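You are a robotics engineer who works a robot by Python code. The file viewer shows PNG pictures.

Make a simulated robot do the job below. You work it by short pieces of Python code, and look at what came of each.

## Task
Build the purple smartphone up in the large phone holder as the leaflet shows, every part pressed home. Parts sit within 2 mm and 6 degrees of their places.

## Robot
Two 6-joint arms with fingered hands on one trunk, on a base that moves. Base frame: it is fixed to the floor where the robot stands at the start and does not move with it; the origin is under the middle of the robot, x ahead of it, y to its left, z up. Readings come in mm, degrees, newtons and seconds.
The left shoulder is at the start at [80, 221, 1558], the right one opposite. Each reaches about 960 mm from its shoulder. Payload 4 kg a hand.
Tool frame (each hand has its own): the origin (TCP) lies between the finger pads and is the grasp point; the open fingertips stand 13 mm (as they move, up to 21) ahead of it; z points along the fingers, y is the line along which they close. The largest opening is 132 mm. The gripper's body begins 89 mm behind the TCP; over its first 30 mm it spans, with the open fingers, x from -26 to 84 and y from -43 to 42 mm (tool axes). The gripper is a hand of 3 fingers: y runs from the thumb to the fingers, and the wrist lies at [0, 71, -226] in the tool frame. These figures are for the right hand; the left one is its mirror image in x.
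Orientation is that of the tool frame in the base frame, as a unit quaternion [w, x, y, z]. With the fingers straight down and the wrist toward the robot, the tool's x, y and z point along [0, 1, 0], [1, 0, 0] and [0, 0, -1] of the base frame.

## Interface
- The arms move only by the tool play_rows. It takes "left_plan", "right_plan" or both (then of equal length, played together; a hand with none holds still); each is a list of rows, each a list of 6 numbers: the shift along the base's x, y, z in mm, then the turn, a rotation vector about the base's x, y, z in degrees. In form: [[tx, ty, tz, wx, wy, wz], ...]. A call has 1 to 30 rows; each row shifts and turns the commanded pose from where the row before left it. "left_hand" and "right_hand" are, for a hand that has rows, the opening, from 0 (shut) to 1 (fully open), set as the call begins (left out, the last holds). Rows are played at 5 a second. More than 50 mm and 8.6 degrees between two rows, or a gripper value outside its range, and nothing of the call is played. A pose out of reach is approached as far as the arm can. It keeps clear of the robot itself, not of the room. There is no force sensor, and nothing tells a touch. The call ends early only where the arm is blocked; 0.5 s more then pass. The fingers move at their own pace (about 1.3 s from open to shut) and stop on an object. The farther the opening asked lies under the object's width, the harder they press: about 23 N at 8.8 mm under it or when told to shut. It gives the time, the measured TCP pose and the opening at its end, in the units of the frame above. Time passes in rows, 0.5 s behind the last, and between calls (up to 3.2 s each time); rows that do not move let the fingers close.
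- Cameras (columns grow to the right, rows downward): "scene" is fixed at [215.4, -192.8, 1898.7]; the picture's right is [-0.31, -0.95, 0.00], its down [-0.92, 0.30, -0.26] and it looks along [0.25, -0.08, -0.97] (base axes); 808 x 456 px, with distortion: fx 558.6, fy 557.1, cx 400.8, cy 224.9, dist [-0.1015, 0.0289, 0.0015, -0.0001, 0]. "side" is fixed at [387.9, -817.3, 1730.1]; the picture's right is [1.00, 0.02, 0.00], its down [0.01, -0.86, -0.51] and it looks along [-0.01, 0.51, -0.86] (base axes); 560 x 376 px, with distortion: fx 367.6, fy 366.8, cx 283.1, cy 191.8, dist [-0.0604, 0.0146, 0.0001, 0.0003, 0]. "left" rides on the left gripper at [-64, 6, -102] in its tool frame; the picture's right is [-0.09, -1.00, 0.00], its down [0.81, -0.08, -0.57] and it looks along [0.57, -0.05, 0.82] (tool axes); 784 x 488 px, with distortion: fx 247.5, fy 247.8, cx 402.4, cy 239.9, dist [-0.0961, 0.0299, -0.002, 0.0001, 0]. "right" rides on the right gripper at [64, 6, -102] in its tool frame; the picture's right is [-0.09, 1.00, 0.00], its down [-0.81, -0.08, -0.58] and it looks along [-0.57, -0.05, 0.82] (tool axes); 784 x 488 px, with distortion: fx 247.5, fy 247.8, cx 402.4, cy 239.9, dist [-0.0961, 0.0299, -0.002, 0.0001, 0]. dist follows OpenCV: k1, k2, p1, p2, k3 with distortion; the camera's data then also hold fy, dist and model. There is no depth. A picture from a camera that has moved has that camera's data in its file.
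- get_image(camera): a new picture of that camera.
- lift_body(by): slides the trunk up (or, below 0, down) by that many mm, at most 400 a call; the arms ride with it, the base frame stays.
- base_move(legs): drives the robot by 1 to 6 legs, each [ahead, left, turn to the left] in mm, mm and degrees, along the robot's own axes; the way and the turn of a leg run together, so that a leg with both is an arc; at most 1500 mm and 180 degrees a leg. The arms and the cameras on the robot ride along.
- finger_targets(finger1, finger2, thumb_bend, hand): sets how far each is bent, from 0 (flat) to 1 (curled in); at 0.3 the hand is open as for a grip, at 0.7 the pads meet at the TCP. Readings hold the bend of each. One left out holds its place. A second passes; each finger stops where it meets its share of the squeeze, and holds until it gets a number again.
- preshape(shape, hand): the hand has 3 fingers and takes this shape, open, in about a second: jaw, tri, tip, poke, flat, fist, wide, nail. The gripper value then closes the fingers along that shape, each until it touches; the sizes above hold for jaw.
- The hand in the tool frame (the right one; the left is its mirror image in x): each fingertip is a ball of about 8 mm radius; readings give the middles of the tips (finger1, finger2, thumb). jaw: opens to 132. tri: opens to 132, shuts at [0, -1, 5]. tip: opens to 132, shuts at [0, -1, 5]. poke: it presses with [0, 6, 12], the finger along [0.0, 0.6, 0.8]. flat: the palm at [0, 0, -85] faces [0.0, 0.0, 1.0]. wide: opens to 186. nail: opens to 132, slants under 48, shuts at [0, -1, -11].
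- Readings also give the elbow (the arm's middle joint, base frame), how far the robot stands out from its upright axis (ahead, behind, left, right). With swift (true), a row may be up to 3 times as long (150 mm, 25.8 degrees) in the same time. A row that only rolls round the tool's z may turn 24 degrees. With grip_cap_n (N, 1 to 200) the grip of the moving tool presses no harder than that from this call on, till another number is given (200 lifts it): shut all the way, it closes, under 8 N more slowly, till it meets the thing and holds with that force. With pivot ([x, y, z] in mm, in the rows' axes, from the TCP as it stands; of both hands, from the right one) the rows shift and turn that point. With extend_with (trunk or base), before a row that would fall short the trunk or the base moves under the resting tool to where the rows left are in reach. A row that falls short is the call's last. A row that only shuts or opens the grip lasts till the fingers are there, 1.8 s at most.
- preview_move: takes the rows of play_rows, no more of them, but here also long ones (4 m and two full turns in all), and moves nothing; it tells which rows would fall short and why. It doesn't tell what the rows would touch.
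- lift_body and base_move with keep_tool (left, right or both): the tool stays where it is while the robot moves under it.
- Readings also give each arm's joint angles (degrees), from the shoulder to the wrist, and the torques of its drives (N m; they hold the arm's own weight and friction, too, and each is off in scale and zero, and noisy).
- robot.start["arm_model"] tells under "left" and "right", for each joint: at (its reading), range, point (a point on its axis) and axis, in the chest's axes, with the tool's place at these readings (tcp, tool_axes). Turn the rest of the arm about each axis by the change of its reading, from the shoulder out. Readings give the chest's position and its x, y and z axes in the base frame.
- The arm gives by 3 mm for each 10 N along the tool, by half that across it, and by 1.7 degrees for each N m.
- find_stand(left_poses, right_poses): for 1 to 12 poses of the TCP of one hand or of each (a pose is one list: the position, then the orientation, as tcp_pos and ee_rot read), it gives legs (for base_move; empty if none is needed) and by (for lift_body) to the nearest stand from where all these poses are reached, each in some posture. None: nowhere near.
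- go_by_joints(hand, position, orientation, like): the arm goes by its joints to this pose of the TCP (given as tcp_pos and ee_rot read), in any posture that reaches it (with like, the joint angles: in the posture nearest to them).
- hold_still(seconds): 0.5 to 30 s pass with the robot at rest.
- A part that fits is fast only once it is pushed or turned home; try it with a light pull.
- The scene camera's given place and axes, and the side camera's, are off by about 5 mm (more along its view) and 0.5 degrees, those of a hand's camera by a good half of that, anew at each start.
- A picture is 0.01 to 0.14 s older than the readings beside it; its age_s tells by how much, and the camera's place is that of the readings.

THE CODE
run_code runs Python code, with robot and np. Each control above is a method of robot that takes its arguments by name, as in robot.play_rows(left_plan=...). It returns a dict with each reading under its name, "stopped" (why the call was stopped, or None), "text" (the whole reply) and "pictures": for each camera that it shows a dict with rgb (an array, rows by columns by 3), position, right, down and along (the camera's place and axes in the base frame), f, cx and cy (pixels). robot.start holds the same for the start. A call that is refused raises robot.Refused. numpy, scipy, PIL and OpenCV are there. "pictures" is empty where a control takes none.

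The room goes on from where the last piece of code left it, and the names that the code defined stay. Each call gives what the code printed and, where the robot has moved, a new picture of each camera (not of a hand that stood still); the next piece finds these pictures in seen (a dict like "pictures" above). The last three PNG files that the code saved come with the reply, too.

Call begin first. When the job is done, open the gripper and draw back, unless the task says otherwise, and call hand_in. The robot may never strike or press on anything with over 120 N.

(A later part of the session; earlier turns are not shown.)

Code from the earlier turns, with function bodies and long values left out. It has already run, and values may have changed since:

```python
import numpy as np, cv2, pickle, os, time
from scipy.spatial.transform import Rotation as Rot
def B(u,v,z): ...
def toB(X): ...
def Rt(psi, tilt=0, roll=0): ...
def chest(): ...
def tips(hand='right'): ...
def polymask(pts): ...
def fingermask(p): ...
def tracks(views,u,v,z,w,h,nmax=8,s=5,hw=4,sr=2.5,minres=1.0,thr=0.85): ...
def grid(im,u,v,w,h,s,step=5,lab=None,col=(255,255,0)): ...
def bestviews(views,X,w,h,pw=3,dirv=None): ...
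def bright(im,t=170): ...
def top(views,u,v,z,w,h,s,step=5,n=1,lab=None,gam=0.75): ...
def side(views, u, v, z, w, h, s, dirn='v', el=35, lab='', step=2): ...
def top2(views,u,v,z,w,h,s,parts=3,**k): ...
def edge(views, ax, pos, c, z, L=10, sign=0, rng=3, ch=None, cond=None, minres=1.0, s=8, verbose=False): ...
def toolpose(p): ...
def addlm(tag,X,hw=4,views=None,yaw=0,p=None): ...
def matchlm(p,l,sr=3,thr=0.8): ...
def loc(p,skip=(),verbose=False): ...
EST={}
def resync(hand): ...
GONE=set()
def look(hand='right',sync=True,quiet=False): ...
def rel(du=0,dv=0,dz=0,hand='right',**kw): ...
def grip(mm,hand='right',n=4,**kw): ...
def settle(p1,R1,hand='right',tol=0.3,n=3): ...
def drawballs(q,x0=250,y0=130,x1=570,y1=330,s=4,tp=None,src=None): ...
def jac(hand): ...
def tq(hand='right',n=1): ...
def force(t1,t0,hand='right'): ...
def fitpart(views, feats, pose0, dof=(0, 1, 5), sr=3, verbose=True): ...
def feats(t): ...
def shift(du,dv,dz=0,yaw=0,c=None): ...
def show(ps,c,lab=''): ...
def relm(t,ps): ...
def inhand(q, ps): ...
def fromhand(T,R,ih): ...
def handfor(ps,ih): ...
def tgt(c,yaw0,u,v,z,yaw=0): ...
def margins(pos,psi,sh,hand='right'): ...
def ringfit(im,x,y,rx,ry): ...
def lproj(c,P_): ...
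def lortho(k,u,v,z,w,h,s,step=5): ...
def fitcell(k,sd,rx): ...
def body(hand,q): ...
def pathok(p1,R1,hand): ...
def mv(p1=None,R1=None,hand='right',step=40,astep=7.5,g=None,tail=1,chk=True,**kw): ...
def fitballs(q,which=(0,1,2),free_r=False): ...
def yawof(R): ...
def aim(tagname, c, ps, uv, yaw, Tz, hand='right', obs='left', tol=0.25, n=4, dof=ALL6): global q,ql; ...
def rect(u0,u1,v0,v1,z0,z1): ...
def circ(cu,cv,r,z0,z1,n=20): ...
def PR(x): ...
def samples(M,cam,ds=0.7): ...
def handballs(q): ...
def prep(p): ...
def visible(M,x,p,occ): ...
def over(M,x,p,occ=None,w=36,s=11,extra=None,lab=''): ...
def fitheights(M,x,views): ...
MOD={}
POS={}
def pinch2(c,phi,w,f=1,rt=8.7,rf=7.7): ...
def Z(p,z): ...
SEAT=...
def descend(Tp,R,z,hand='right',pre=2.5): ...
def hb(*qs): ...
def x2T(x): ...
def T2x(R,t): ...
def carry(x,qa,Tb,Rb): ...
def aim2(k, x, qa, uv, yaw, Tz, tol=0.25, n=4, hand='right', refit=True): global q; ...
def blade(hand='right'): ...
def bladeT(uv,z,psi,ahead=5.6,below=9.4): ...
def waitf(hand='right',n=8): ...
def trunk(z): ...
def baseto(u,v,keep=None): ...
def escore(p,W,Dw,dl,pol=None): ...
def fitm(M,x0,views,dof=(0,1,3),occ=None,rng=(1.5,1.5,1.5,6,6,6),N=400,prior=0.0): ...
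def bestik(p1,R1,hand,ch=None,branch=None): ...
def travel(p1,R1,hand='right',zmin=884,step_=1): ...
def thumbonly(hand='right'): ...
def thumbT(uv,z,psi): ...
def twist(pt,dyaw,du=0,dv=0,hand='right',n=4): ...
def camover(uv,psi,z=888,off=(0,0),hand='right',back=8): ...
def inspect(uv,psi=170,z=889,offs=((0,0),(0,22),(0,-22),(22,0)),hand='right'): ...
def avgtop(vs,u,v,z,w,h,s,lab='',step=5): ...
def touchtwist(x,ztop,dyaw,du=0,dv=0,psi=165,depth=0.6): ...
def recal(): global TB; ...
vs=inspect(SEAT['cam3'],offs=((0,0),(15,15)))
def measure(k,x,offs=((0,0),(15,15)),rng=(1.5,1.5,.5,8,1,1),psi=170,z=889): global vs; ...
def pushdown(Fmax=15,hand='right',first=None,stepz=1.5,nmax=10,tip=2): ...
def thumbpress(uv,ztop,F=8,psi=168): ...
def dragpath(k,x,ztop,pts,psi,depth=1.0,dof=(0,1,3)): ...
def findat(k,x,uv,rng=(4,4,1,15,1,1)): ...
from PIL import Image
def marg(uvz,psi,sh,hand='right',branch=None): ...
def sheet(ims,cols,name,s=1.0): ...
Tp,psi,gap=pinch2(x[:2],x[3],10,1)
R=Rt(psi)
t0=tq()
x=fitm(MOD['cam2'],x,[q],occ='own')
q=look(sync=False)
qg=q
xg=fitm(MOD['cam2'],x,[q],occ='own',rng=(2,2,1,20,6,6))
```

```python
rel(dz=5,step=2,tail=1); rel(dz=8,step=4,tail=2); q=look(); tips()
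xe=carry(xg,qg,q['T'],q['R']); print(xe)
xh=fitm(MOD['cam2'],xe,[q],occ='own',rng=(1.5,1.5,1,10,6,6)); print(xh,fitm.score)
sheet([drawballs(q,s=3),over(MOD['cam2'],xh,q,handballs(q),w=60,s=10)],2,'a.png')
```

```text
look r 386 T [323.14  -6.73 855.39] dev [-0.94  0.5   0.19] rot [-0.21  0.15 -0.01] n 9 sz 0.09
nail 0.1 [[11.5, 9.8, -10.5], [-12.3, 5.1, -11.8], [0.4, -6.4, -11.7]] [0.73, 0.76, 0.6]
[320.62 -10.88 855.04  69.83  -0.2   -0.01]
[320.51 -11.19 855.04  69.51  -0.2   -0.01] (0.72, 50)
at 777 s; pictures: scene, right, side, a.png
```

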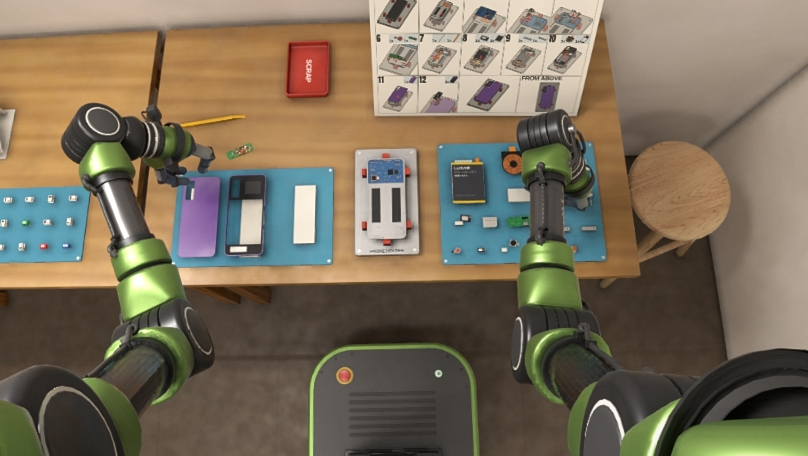

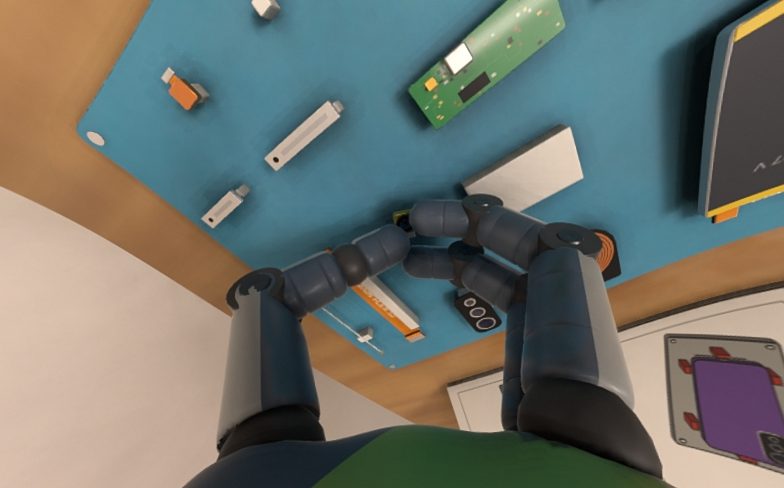

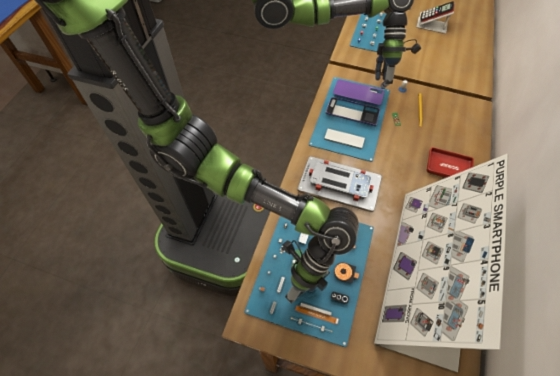

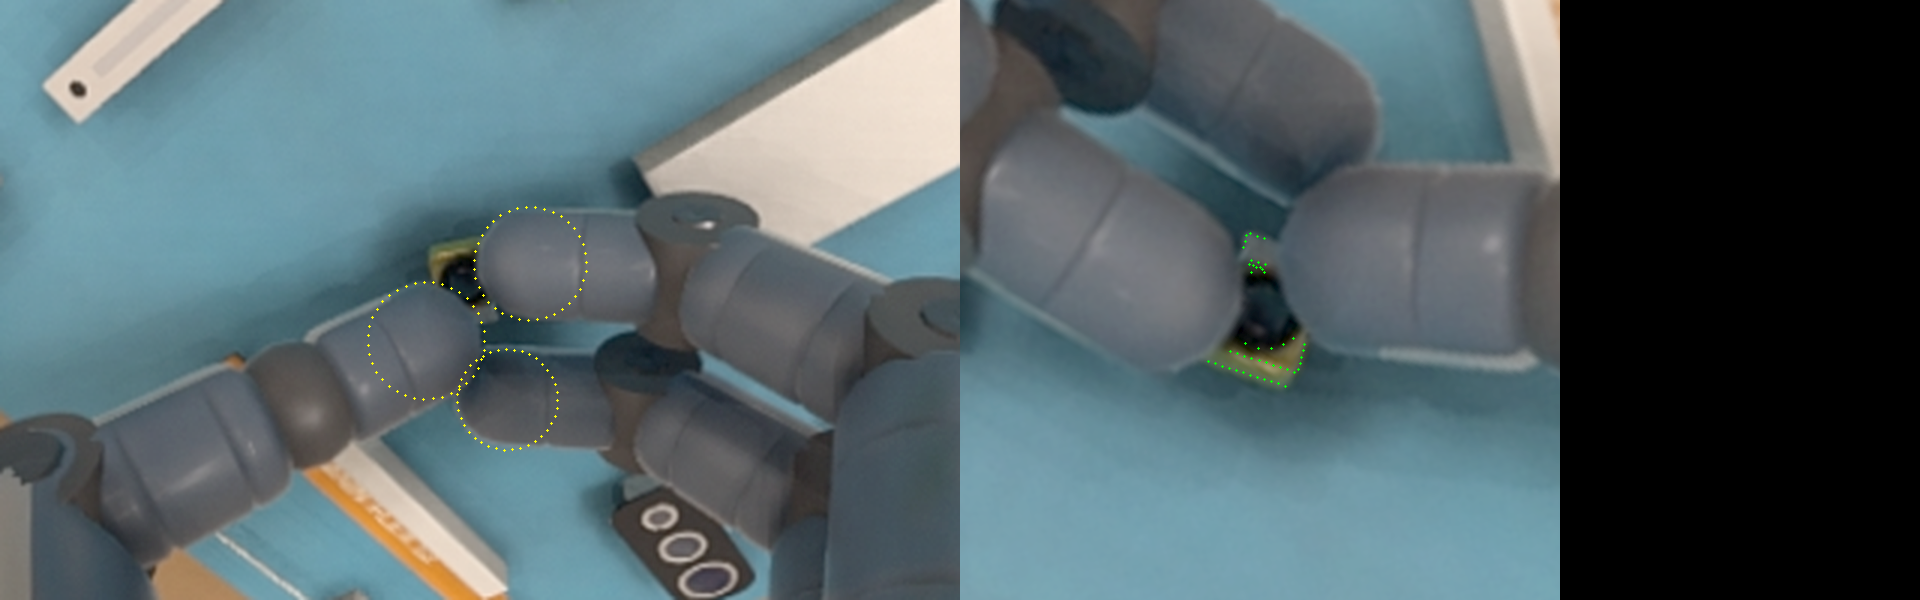

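```python
qa=q; xa=xh.copy()
rel(dz=40,step=15,tail=0)
T,R=EST['right']; xe=carry(xa,qa,T,R); Rz=Rot.from_euler('z',-xe[3],degrees=True).as_matrix()
T1=B(SEAT['cam2'][0],SEAT['cam2'][1],0)+Rz@(T-B(*xe[:3])); T1[2]=895
mv(T1,Rz@R,step=18,astep=4,tail=2); q=look(); tips()
mv(Z(T1,878),Rz@R,step=6,tail=2); q=look()
xe=carry(xa,qa,q['T'],q['R']); print(xe)
xh=fitm(MOD['cam2'],xe,[q],occ='own',rng=(1.5,1.5,1,10,6,6)); print(xh,fitm.score)
sheet([drawballs(q,s=3),over(MOD['cam2'],xh,q,handballs(q),w=30,s=20)],2,'a.png')
```

```text
Traceback (most recent call last):
  File "code111", line 6, in <module>
    mv(T1,Rz@R,step=18,astep=4,tail=2); q=look(); tips()
    ~~^^^^^^^^^^^^^^^^^^^^^^^^^^^^^^^^
  File "code64", line 21, in mv
    if m<0.5 or e>1 or cl<5 or lf<10: raise Exception('path not ok: margin %.0f err %.1f arms %.0f leaflet %.0f q %s to %s'%(m,e,cl,lf,np.round(q),toB(p1)))
                                      ^^^^^^^^^^^^^^^^^^^^^^^^^^^^^^^^^^^^^^^^^^^^^^^^^^^^^^^^^^^^^^^^^^^^^^^^^^^^^^^^^^^^^^^^^^^^^^^^^^^^^^^^^^^^^^^^^^^^^^
Exception: path not ok: margin -9 err 0.0 arms 215 leaflet 119 q [ -22.   35.    0.   41.   21. -110.   32.] to [-17.09  51.29 895.  ]
at 778 s; pictures: scene, right, side
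```

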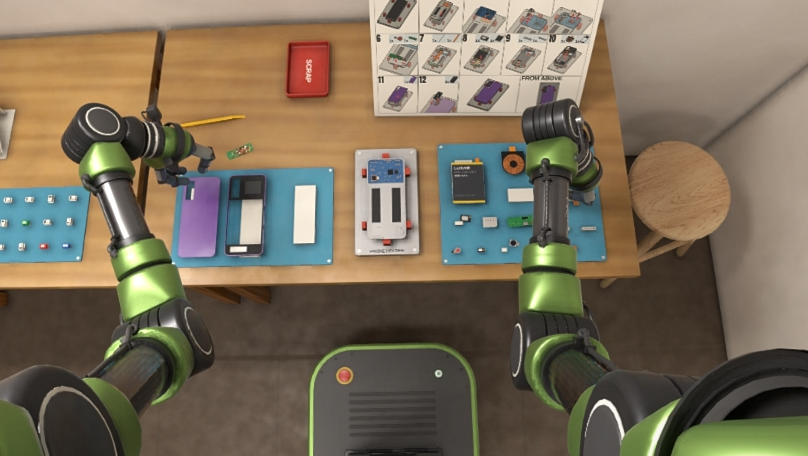

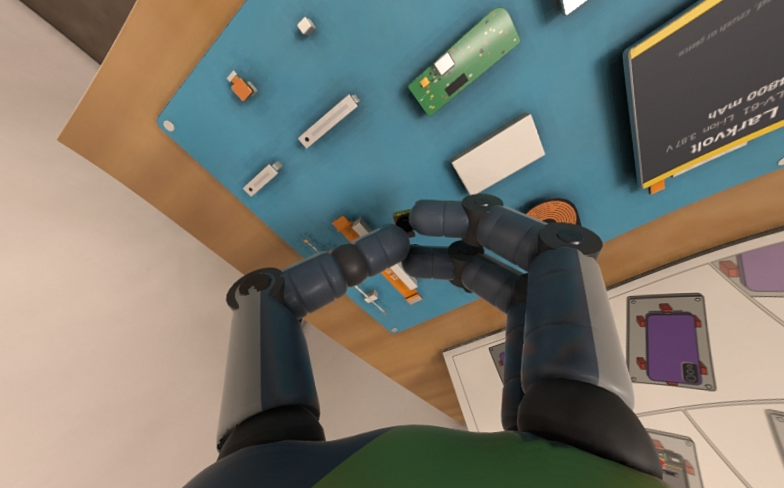

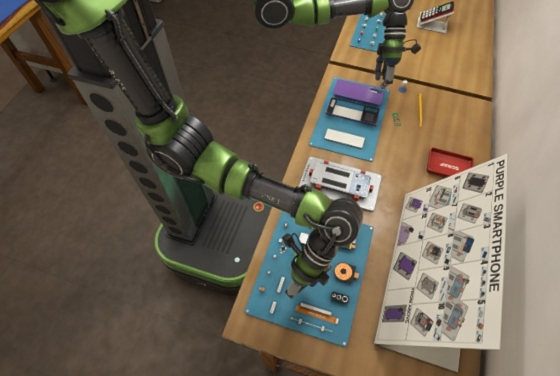

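```python
R1=Rz@R
print(pathok(T1,R,'right'))
print([ (ps,marg(toB(T1),ps,toB(chest()[0]))) for ps in (60,45,30,15,0,-8)])
mv(T1,R,step=18,astep=4,tail=0); print(pathok(T1,R1,'right'))
mv(T1,R1,astep=5,tail=2); q=look(); tips()
mv(Z(T1,878),R1,step=6,tail=2); q=look()
xe=carry(xa,qa,q['T'],q['R']); print(xe)
xh=fitm(MOD['cam2'],xe,[q],occ='own',rng=(1.5,1.5,1,10,6,6)); print(xh,fitm.score)
sheet([drawballs(q,s=3),over(MOD['cam2'],xh,q,handballs(q),w=30,s=20)],2,'a.png')
```

```text
(np.float64(0.31661261069636737), np.float64(1.7776506637257478e-12), np.float64(186.79399713355775), np.float64(123.79169007799635), array([ -30.31,   35.1 ,    0.  ,   40.18,  -20.05, -110.03,  -31.77]))
[(60, (5, -30, 39)), (45, (3, -16, 35)), (30, (3, -3, 33)), (15, (3, 10, 33)), (0, (4, 24, 37)), (-8, (5, 31, 39))]
Traceback (most recent call last):
  File "code112", line 5, in <module>
    mv(T1,R,step=18,astep=4,tail=0); print(pathok(T1,R1,'right'))
    ~~^^^^^^^^^^^^^^^^^^^^^^^^^^^^^
  File "code64", line 21, in mv
    if m<0.5 or e>1 or cl<5 or lf<10: raise Exception('path not ok: margin %.0f err %.1f arms %.0f leaflet %.0f q %s to %s'%(m,e,cl,lf,np.round(q),toB(p1)))
                                      ^^^^^^^^^^^^^^^^^^^^^^^^^^^^^^^^^^^^^^^^^^^^^^^^^^^^^^^^^^^^^^^^^^^^^^^^^^^^^^^^^^^^^^^^^^^^^^^^^^^^^^^^^^^^^^^^^^^^^^
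Exception: path not ok: margin 0 err 0.0 arms 187 leaflet 124 q [ -30.   35.    0.   40.  -20. -110.  -32.] to [-17.09  51.29 895.  ]
at 778 s; pictures: none, as the robot has not moved
```

```python
T1[2]=883
rel(dz=883-EST['right'][0][2],step=8,tail=0)
print(pathok(T1,R,'right'))
mv(T1,R,step=18,astep=4,tail=0); print(pathok(T1,R1,'right'))
mv(T1,R1,astep=5,tail=2); q=look(); tips()
mv(Z(T1,877),R1,step=6,tail=2); q=look()
xe=carry(xa,qa,q['T'],q['R']); print(xe)
xh=fitm(MOD['cam2'],xe,[q],occ='own',rng=(1.5,1.5,1,10,6,6)); print(xh,fitm.score)
sheet([drawballs(q,s=3),over(MOD['cam2'],xh,q,handballs(q),w=30,s=20)],2,'a.png')
```

```text
(np.float64(2.3952150989249645), np.float64(4.831820197269762e-12), np.float64(185.92024984227868), np.float64(118.86060118938559), array([ -30.32,   36.73,    0.  ,   35.08,  -19.65, -106.77,  -30.51]))
(np.float64(6.677276957581171), np.float64(4.7512000012656245e-12), np.float64(197.21255191450945), np.float64(112.59929442117851), array([ -22.09,   35.97,    0.  ,   36.27,   20.36, -107.  ,   30.4 ]))
look r 387 T [-15.43  50.71 882.47] dev [ 1.65 -0.58 -0.53] rot [-0.06 -0.16 -0.13] n 7 sz 0.17
nail 0.1 [[11.5, 9.8, -10.5], [-12.1, 4.1, -12.2], [0.4, -6.4, -11.7]] [0.73, 0.76, 0.6]
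look r 388 T [-16.79  52.2  878.16] dev [0.3  0.91 1.16] rot [-0.04 -0.2  -0.09] n 6 sz 0.16
[-21.88  53.11 877.79  -0.09  -0.24  -0.21]
[-22.32  53.26 877.79  -0.77  -0.24  -0.21] (0.7, 49)
at 788 s; pictures: scene, right, side, a.png
```

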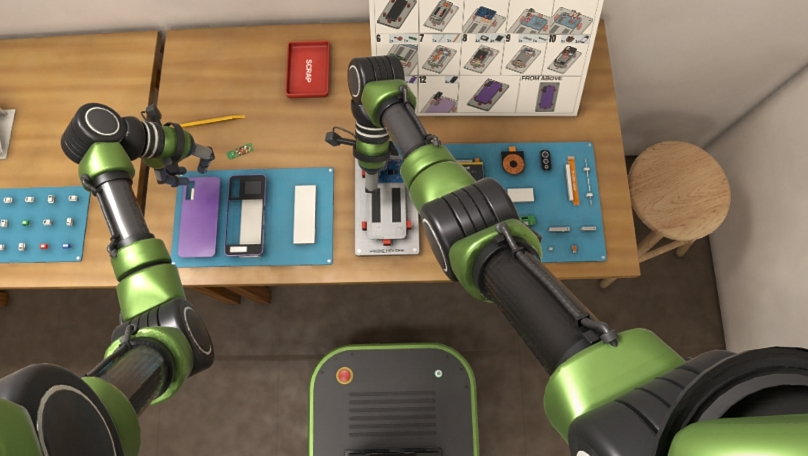

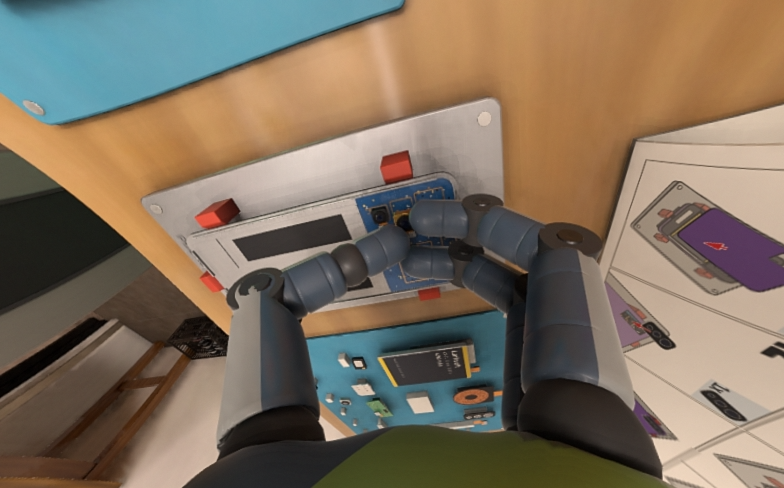

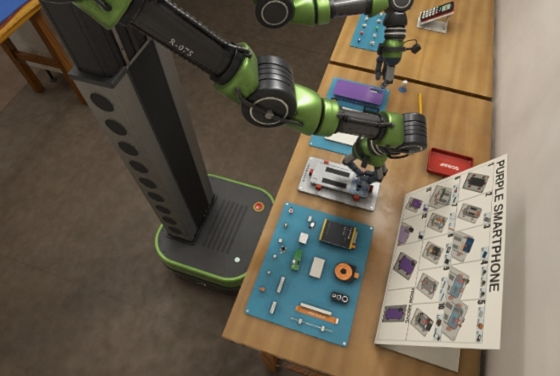

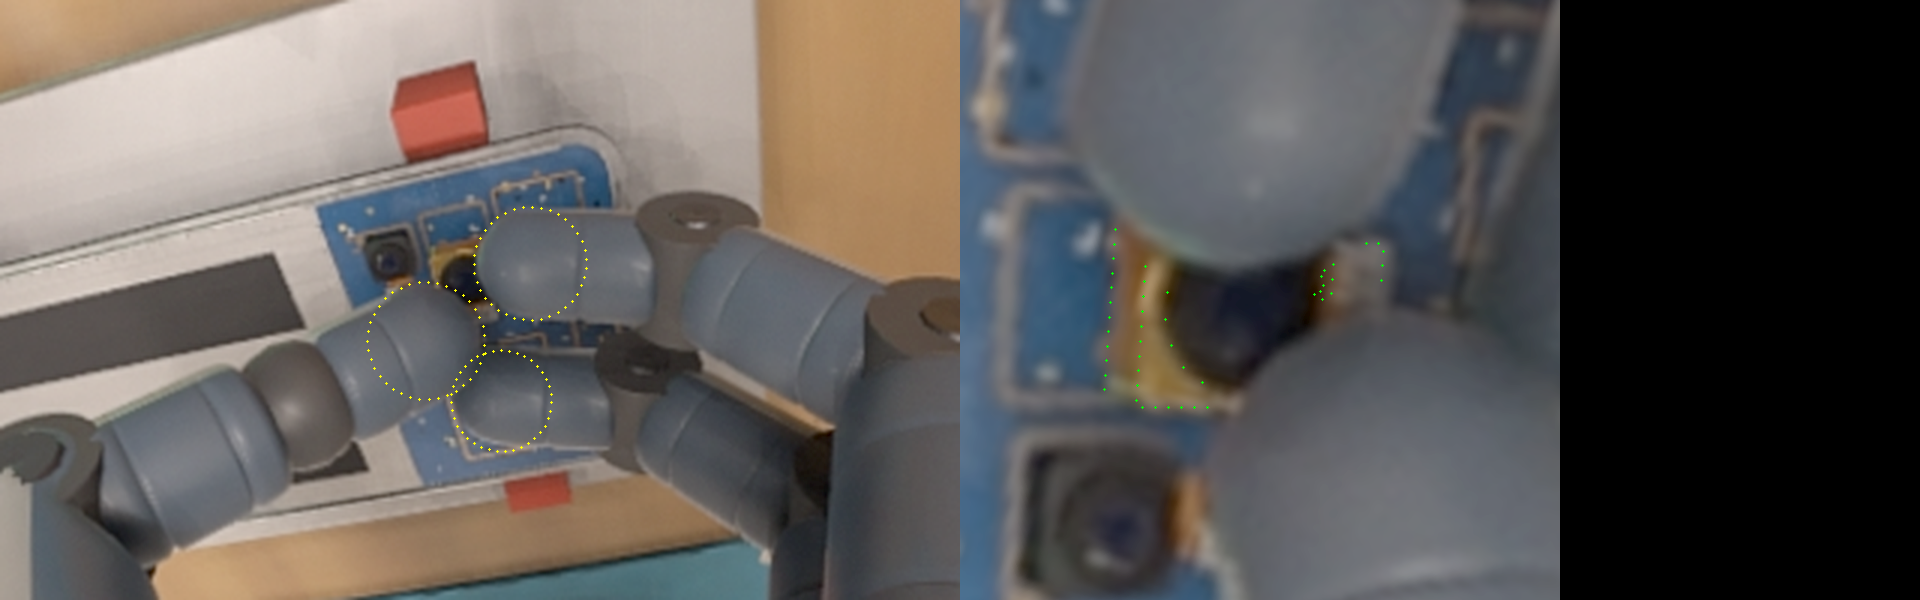

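```python
qa=q; xa=xh.copy()
xe=aim2('cam2',xa,qa,SEAT['cam2'][:2],0,874,n=2)
t0=tq()
xe=aim2('cam2',xa,qa,SEAT['cam2'][:2],0,871.9,n=4); print(force(tq(),t0))
xh=fitm(MOD['cam2'],xe,[q],occ='own',rng=(1,1,1,6,6,6)); print(xh,fitm.score); q1=q
im1=over(MOD['cam2'],xh,q,handballs(q),w=30,s=20,extra=np.r_[SEAT['cam2'][:2],867.85,0])
if np.abs(xh[:2]-SEAT['cam2'][:2]).max()<0.6:
    grip(8,n=5); q=look(sync=False); tips()
    rel(dz=8,step=3,tail=2); q=look()
    x=fitm(MOD['cam2'],[*SEAT['cam2'][:2],867.85,0],[q],occ='own',rng=(2,2,1,12,6,6)); print(x,fitm.score)
    sheet([im1,over(MOD['cam2'],x,q,handballs(q),w=30,s=20)],2,'a.png')
else: sheet([im1],1,'a.png')
```

```text
aim 389 [-22.26  51.73 872.1    0.35] Tz 872.47 n 5
aim 390 [-22.43  52.31 873.95   0.32] Tz 874.33 n 5
aim 391 [-21.87  51.96 871.66   0.36] Tz 872.03 n 5
aim 392 [-22.    52.08 872.17   0.33] Tz 872.55 n 5
aim 393 [-22.08  51.73 871.75   0.34] Tz 872.13 n 5
aim 394 [-22.35  52.47 871.66   0.35] Tz 872.04 n 5
[ 0.08 -0.17 -0.05]
[-22.3   52.4  871.66  -0.07  -0.22  -0.23] (0.72, 50)
look r 395 T [-16.71  51.37 872.03] dev [ 0.08 -0.14 -0.01] rot [-0.01  0.   -0.01] n 8 sz 0.12
nail 7.4 [[12.0, 12.1, -9.4], [-11.4, 11.5, -10.8], [0.3, -12.9, -11.8]] [0.72, 0.73, 0.55]
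look r 396 T [-16.25  51.57 879.7 ] dev [ 0.54  0.05 -0.34] rot [-0.13 -0.02 -0.05] n 7 sz 0.12
[-22.54  52.45 867.85  -0.45   0.     0.  ] (0.72, 108)
at 796 s; pictures: scene, right, side, a.png
```

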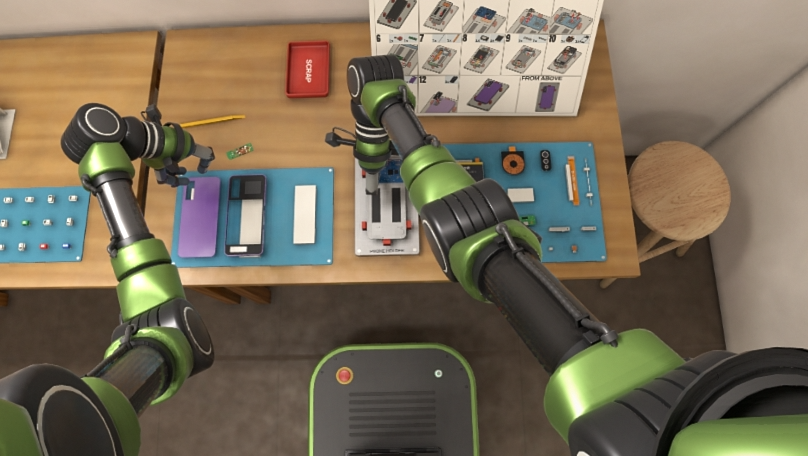

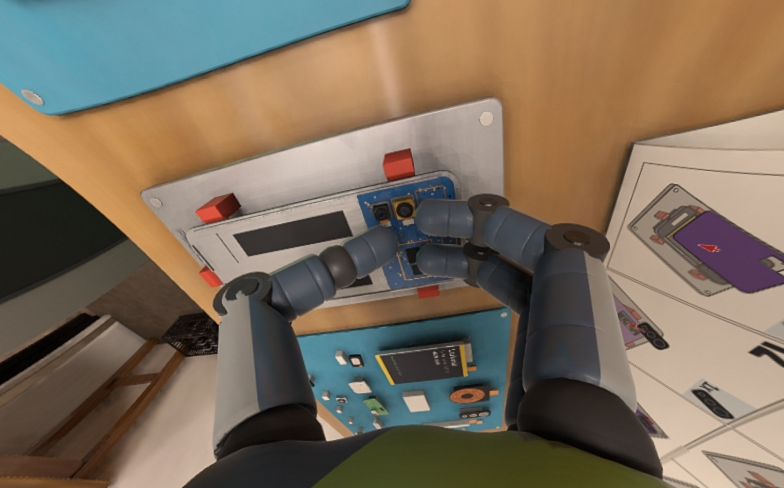

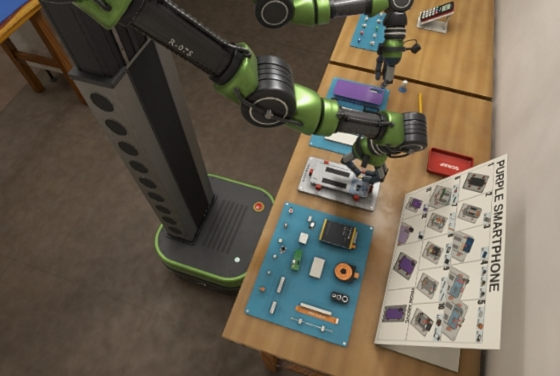

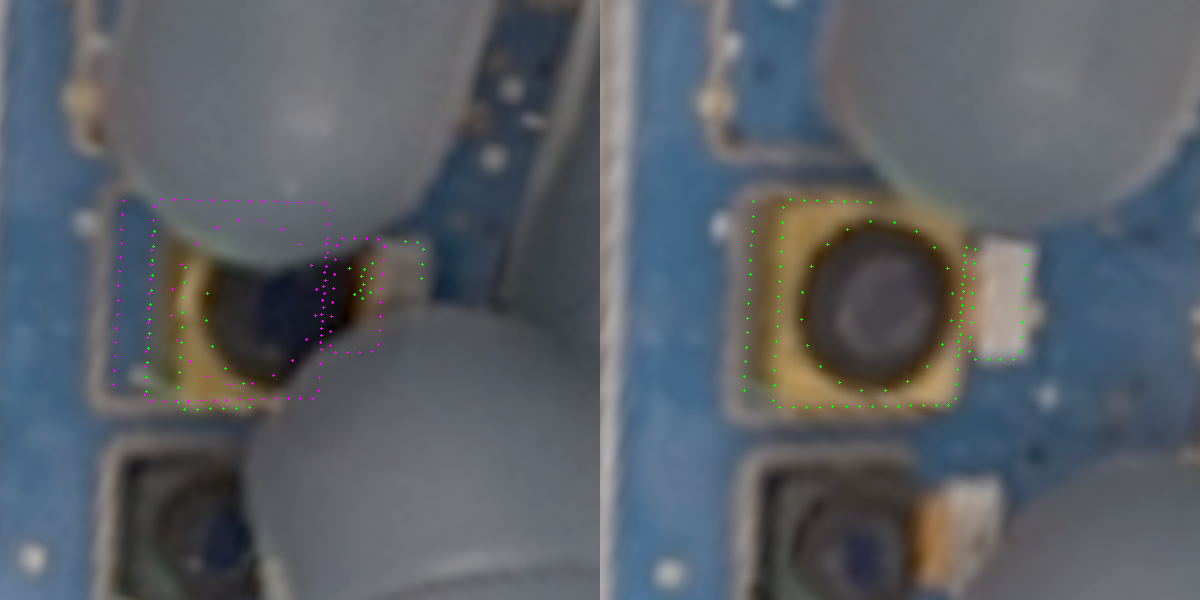

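```python
rel(dz=5,step=5,tail=0); grip(30,n=1)
mv(None,Rt(70),astep=8,tail=0); mv(EST['right'][0]+[0,0,15],Rt(168),astep=8,tail=1)
thumbonly(); q=recal()
x=measure('cam2',x)
sheet([avgtop(vs,-20,52,871.2,36,44,20)]+[over(MOD['cam2'],x,p,handballs(p),w=40,s=20) for p in vs[:1]],2,'a.png')
```

```text
fingers 145.3 [[11.3, 104.3, -13.6], [-11.9, 103.2, -13.0], [-0.4, -55.0, 4.8]] [0.0, 0.01, 0.42]
look r 397 T [-17.04  52.12 900.74] dev [-0.78  0.55  1.04] rot [-0.45 -0.   -0.2 ] n 24 sz 0.12
TB [  0.   -55.     4.15] [ -0.4 -55.    4.8]
cam2 [-22.    52.64 867.85  -0.7 ] (0.72, 200) err [0.18 0.45]
at 813 s; pictures: scene, right, side, a.png
```

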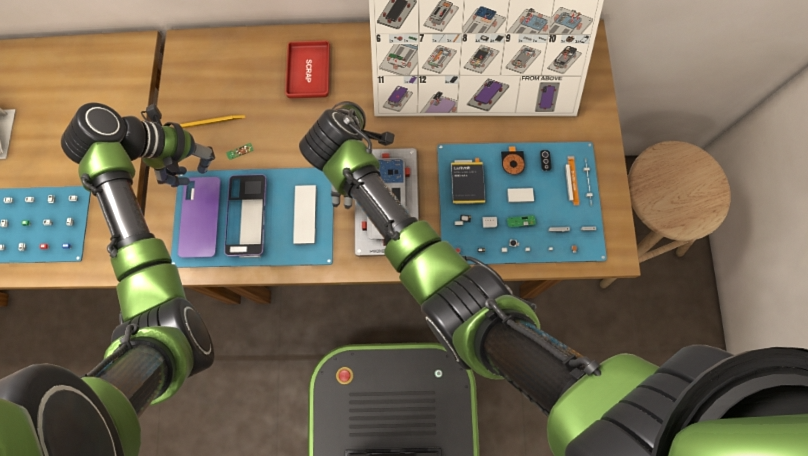

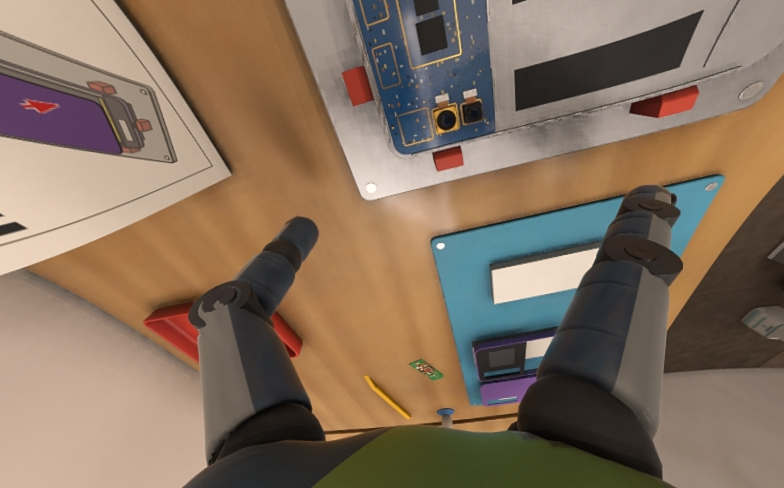

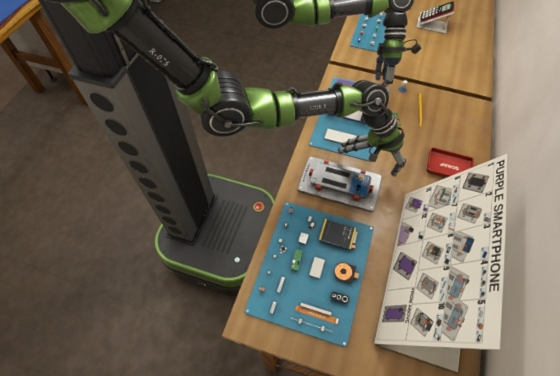

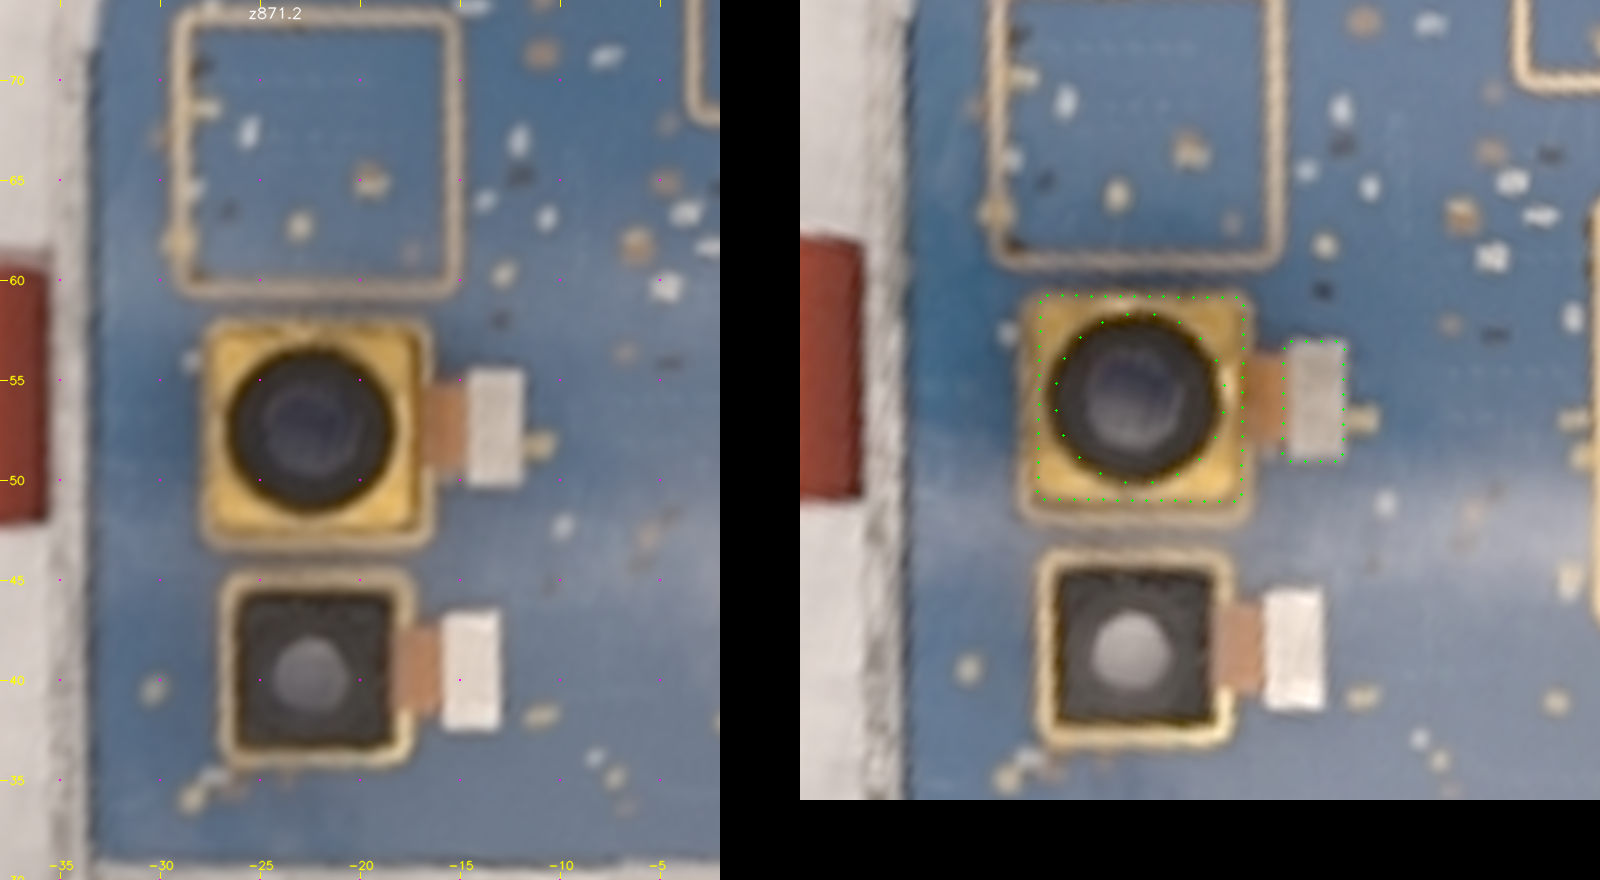

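```python
thumbpress(x[:2],871.95,F=15); q=recal()
x=measure('cam2',x,offs=((0,0),))
sheet([avgtop(vs,-20,52,871.2,36,44,14)],1,'a.png')
```

```text
settle r 401 T [-32.81  -1.75 886.46] err [ 0.63 -0.59 -0.34] rot [-0.09  0.1  -0.16] n 27 it 1
push cmd/true/F(tip): 884.0/885.0/1.6N(-21.5,52.0,880.1) 882.8/883.2/2.4N(-21.1,53.5,880.0) 881.6/882.1/0.2N(-20.4,53.7,881.7) 880.4/883.5/5.1N(-21.7,53.0,880.4) 879.2/884.5/9.0N(-22.2,52.9,877.7) 878.0/881.8/7.0N(-21.6,52.8,878.8) 876.8/881.3/6.7N(-21.2,53.2,879.3) 875.6/880.9/9.3N(-21.3,53.2,879.0) 874.4/880.4/11.1N(-21.2,53.5,878.7) 873.2/880.1/13.0N(-21.6,53.8,878.5) 872.0/879.7/14.9N(-21.5,54.0,878.4)
look r 413 T [-33.57  -0.85 897.17] dev [-0.13  0.31  0.37] rot [-0.04  0.04 -0.07] n 28 sz 0.08
TB [  0.   -51.7    3.95] [  0.  -51.8   3.3]
cam2 [-22.17  52.28 867.85   0.03] (0.71, 100) err [0.01 0.09]
at 829 s; pictures: scene, right, side, a.png
```

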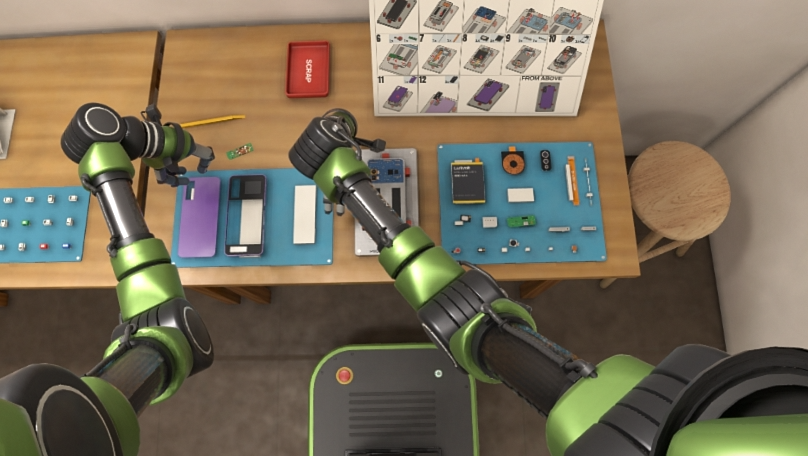

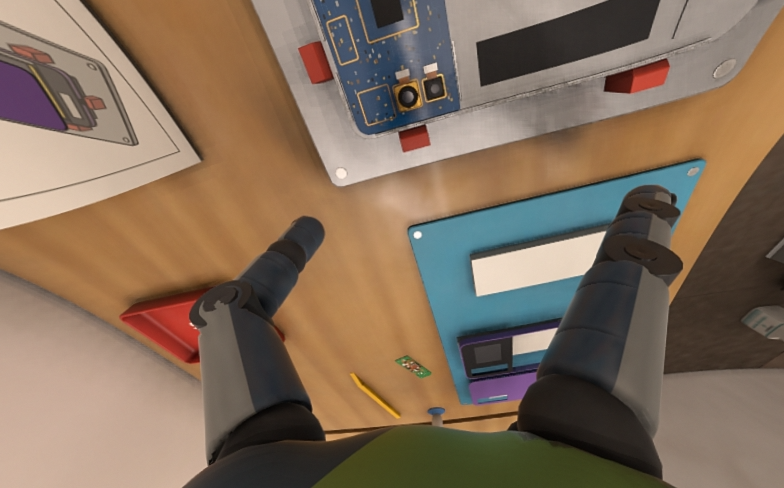

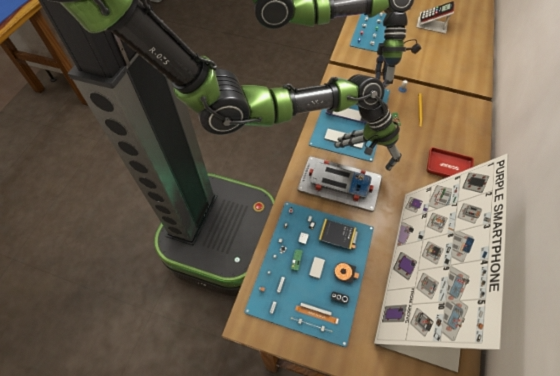

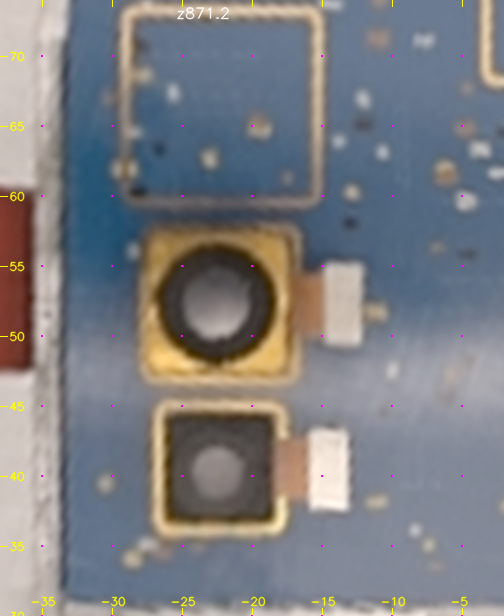

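```python
GONE.add('cam1')
mv(Z(EST['right'][0],895),Rt(150),tail=0)
x=POS['cam1'].copy()
mv(*camover(x[:2],130,895),step=40,tail=2); q=look()
x=fitm(MOD['cam1'],x,[q],occ='own'); print(x,fitm.score)
sheet([top(q,265,-70,848,170,110,9,step=10)],1,'a.png')
```

```text
look r 415 T [209.29 -44.98 893.93] dev [-0.64 -0.75 -1.07] rot [ 0.21 -0.01  0.27] n 34 sz 0.07
[242.92 -91.02 844.2  -10.66   0.     0.  ] (0.87, 136)
at 833 s; pictures: scene, right, side, a.png
```

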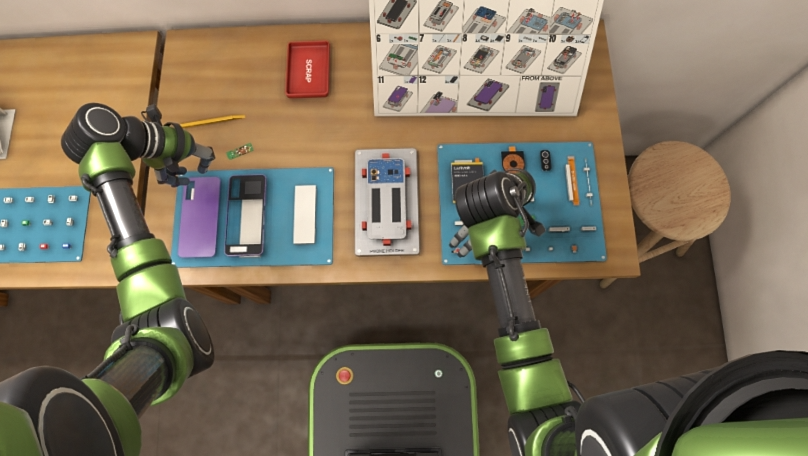

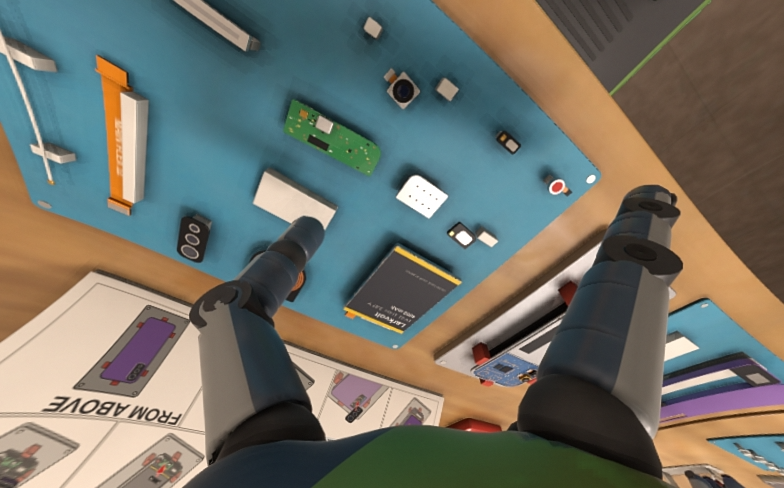

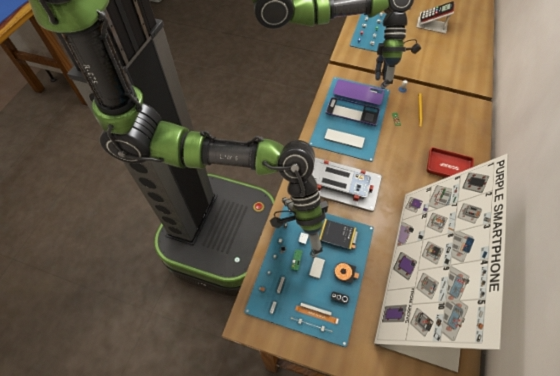

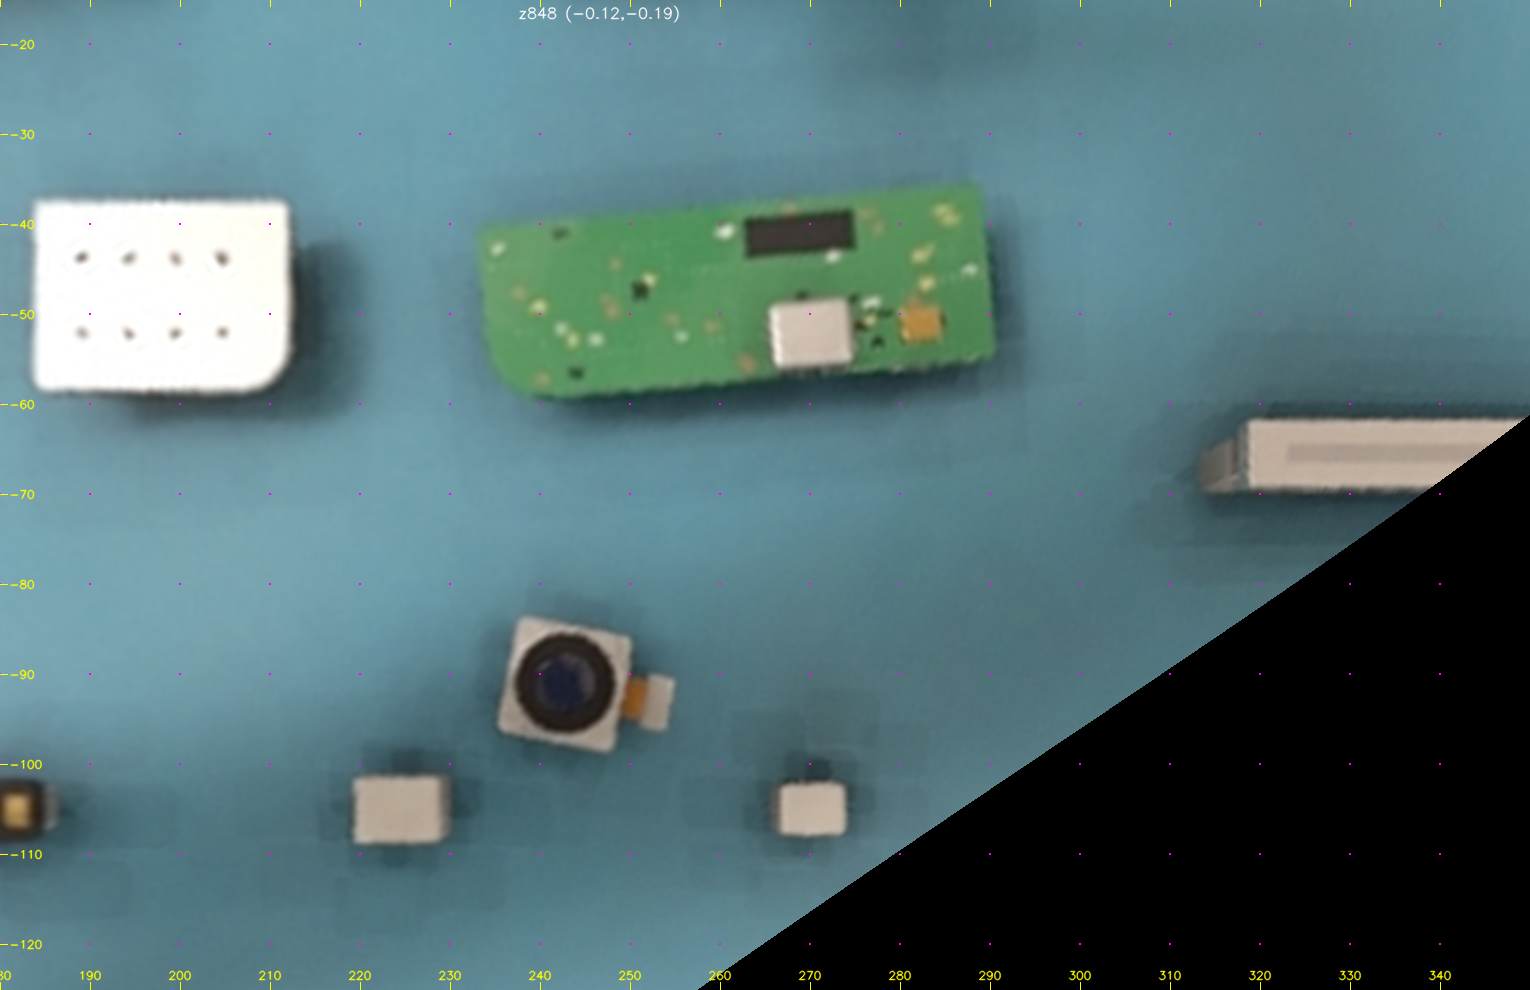

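```python
for sh in [(-10,-480,1528),(-10,-520,1548),(-10,-480,1580),(60,-480,1558),(130,-480,1558),(170,-480,1558)]:
    print(sh,{ps:marg((322,-12,845),ps,sh) for ps in (-20,0,20,150,165,180)}, {ps:marg((-22,66,880),ps,sh) for ps in (0,165,180)})
b=dragpath('cam1',x,848.8,[(258,-84),(285,-80)],130)
x,q=findat('cam1',x,b[:2])
sheet([top(q,285,-65,848,110,90,9,step=10),over(MOD['cam1'],x,q,handballs(q),w=40,s=15)],2,'a.png')
```

```text
(-10, -480, 1528) {-20: (-2, 3, 58), 0: (-1, -14, 59), 20: (3, -33, 61), 150: (16, -156, 87), 165: (-6, 177, 87), 180: (20, 152, 87)} {0: None, 165: (50, -122, 69), 180: (32, -140, 71)}
(-10, -520, 1548) {-20: (9, 4, 36), 0: (9, -12, 37), 20: (11, -28, 42), 150: (19, -152, 76), 165: (-7, -179, 77), 180: (18, 153, 76)} {0: None, 165: (52, -119, 54), 180: (32, -139, 57)}
(-10, -480, 1580) {-20: (11, 3, 40), 0: (11, -12, 41), 20: (14, -28, 44), 150: (20, -152, 75), 165: (-6, 177, 76), 180: (24, 147, 75)} {0: None, 165: (54, -114, 55), 180: (38, -134, 58)}
(60, -480, 1558) {-20: (4, 11, 54), 0: (3, -5, 53), 20: (6, -22, 55), 150: (34, -137, 82), 165: (9, -163, 83), 180: (4, 167, 83)} {0: None, 165: (47, -108, 48), 180: (45, -126, 53)}
(130, -480, 1558) {-20: (5, 20, 55), 0: (3, 3, 54), 20: (4, -13, 54), 150: (48, -123, 81), 165: (27, -145, 83), 180: (0, -172, 83)} {0: None, 165: (18, -92, 19), 180: (32, -113, 33)}
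(170, -480, 1558) {-20: (6, 25, 55), 0: (4, 8, 52), 20: (4, -8, 53), 150: (55, -117, 80), 165: (36, -136, 81), 180: (11, -161, 82)} {0: None, 165: None, 180: None}
settle r 417 T [ 203.84 -123.91  864.15] err [0.52 0.34 0.7 ] rot [ 0.11 -0.06 -0.2 ] n 14 it 1
  ball [257.55 -83.48 849.25] F [-0.35 -0.67  4.12]
  ball [285.34 -79.85 849.34] F [-0.55 -0.73  4.51]
cam1 [285.22 -80.77 844.2  -10.12] (0.84, 154)
at 845 s; pictures: scene, right, side, a.png
```

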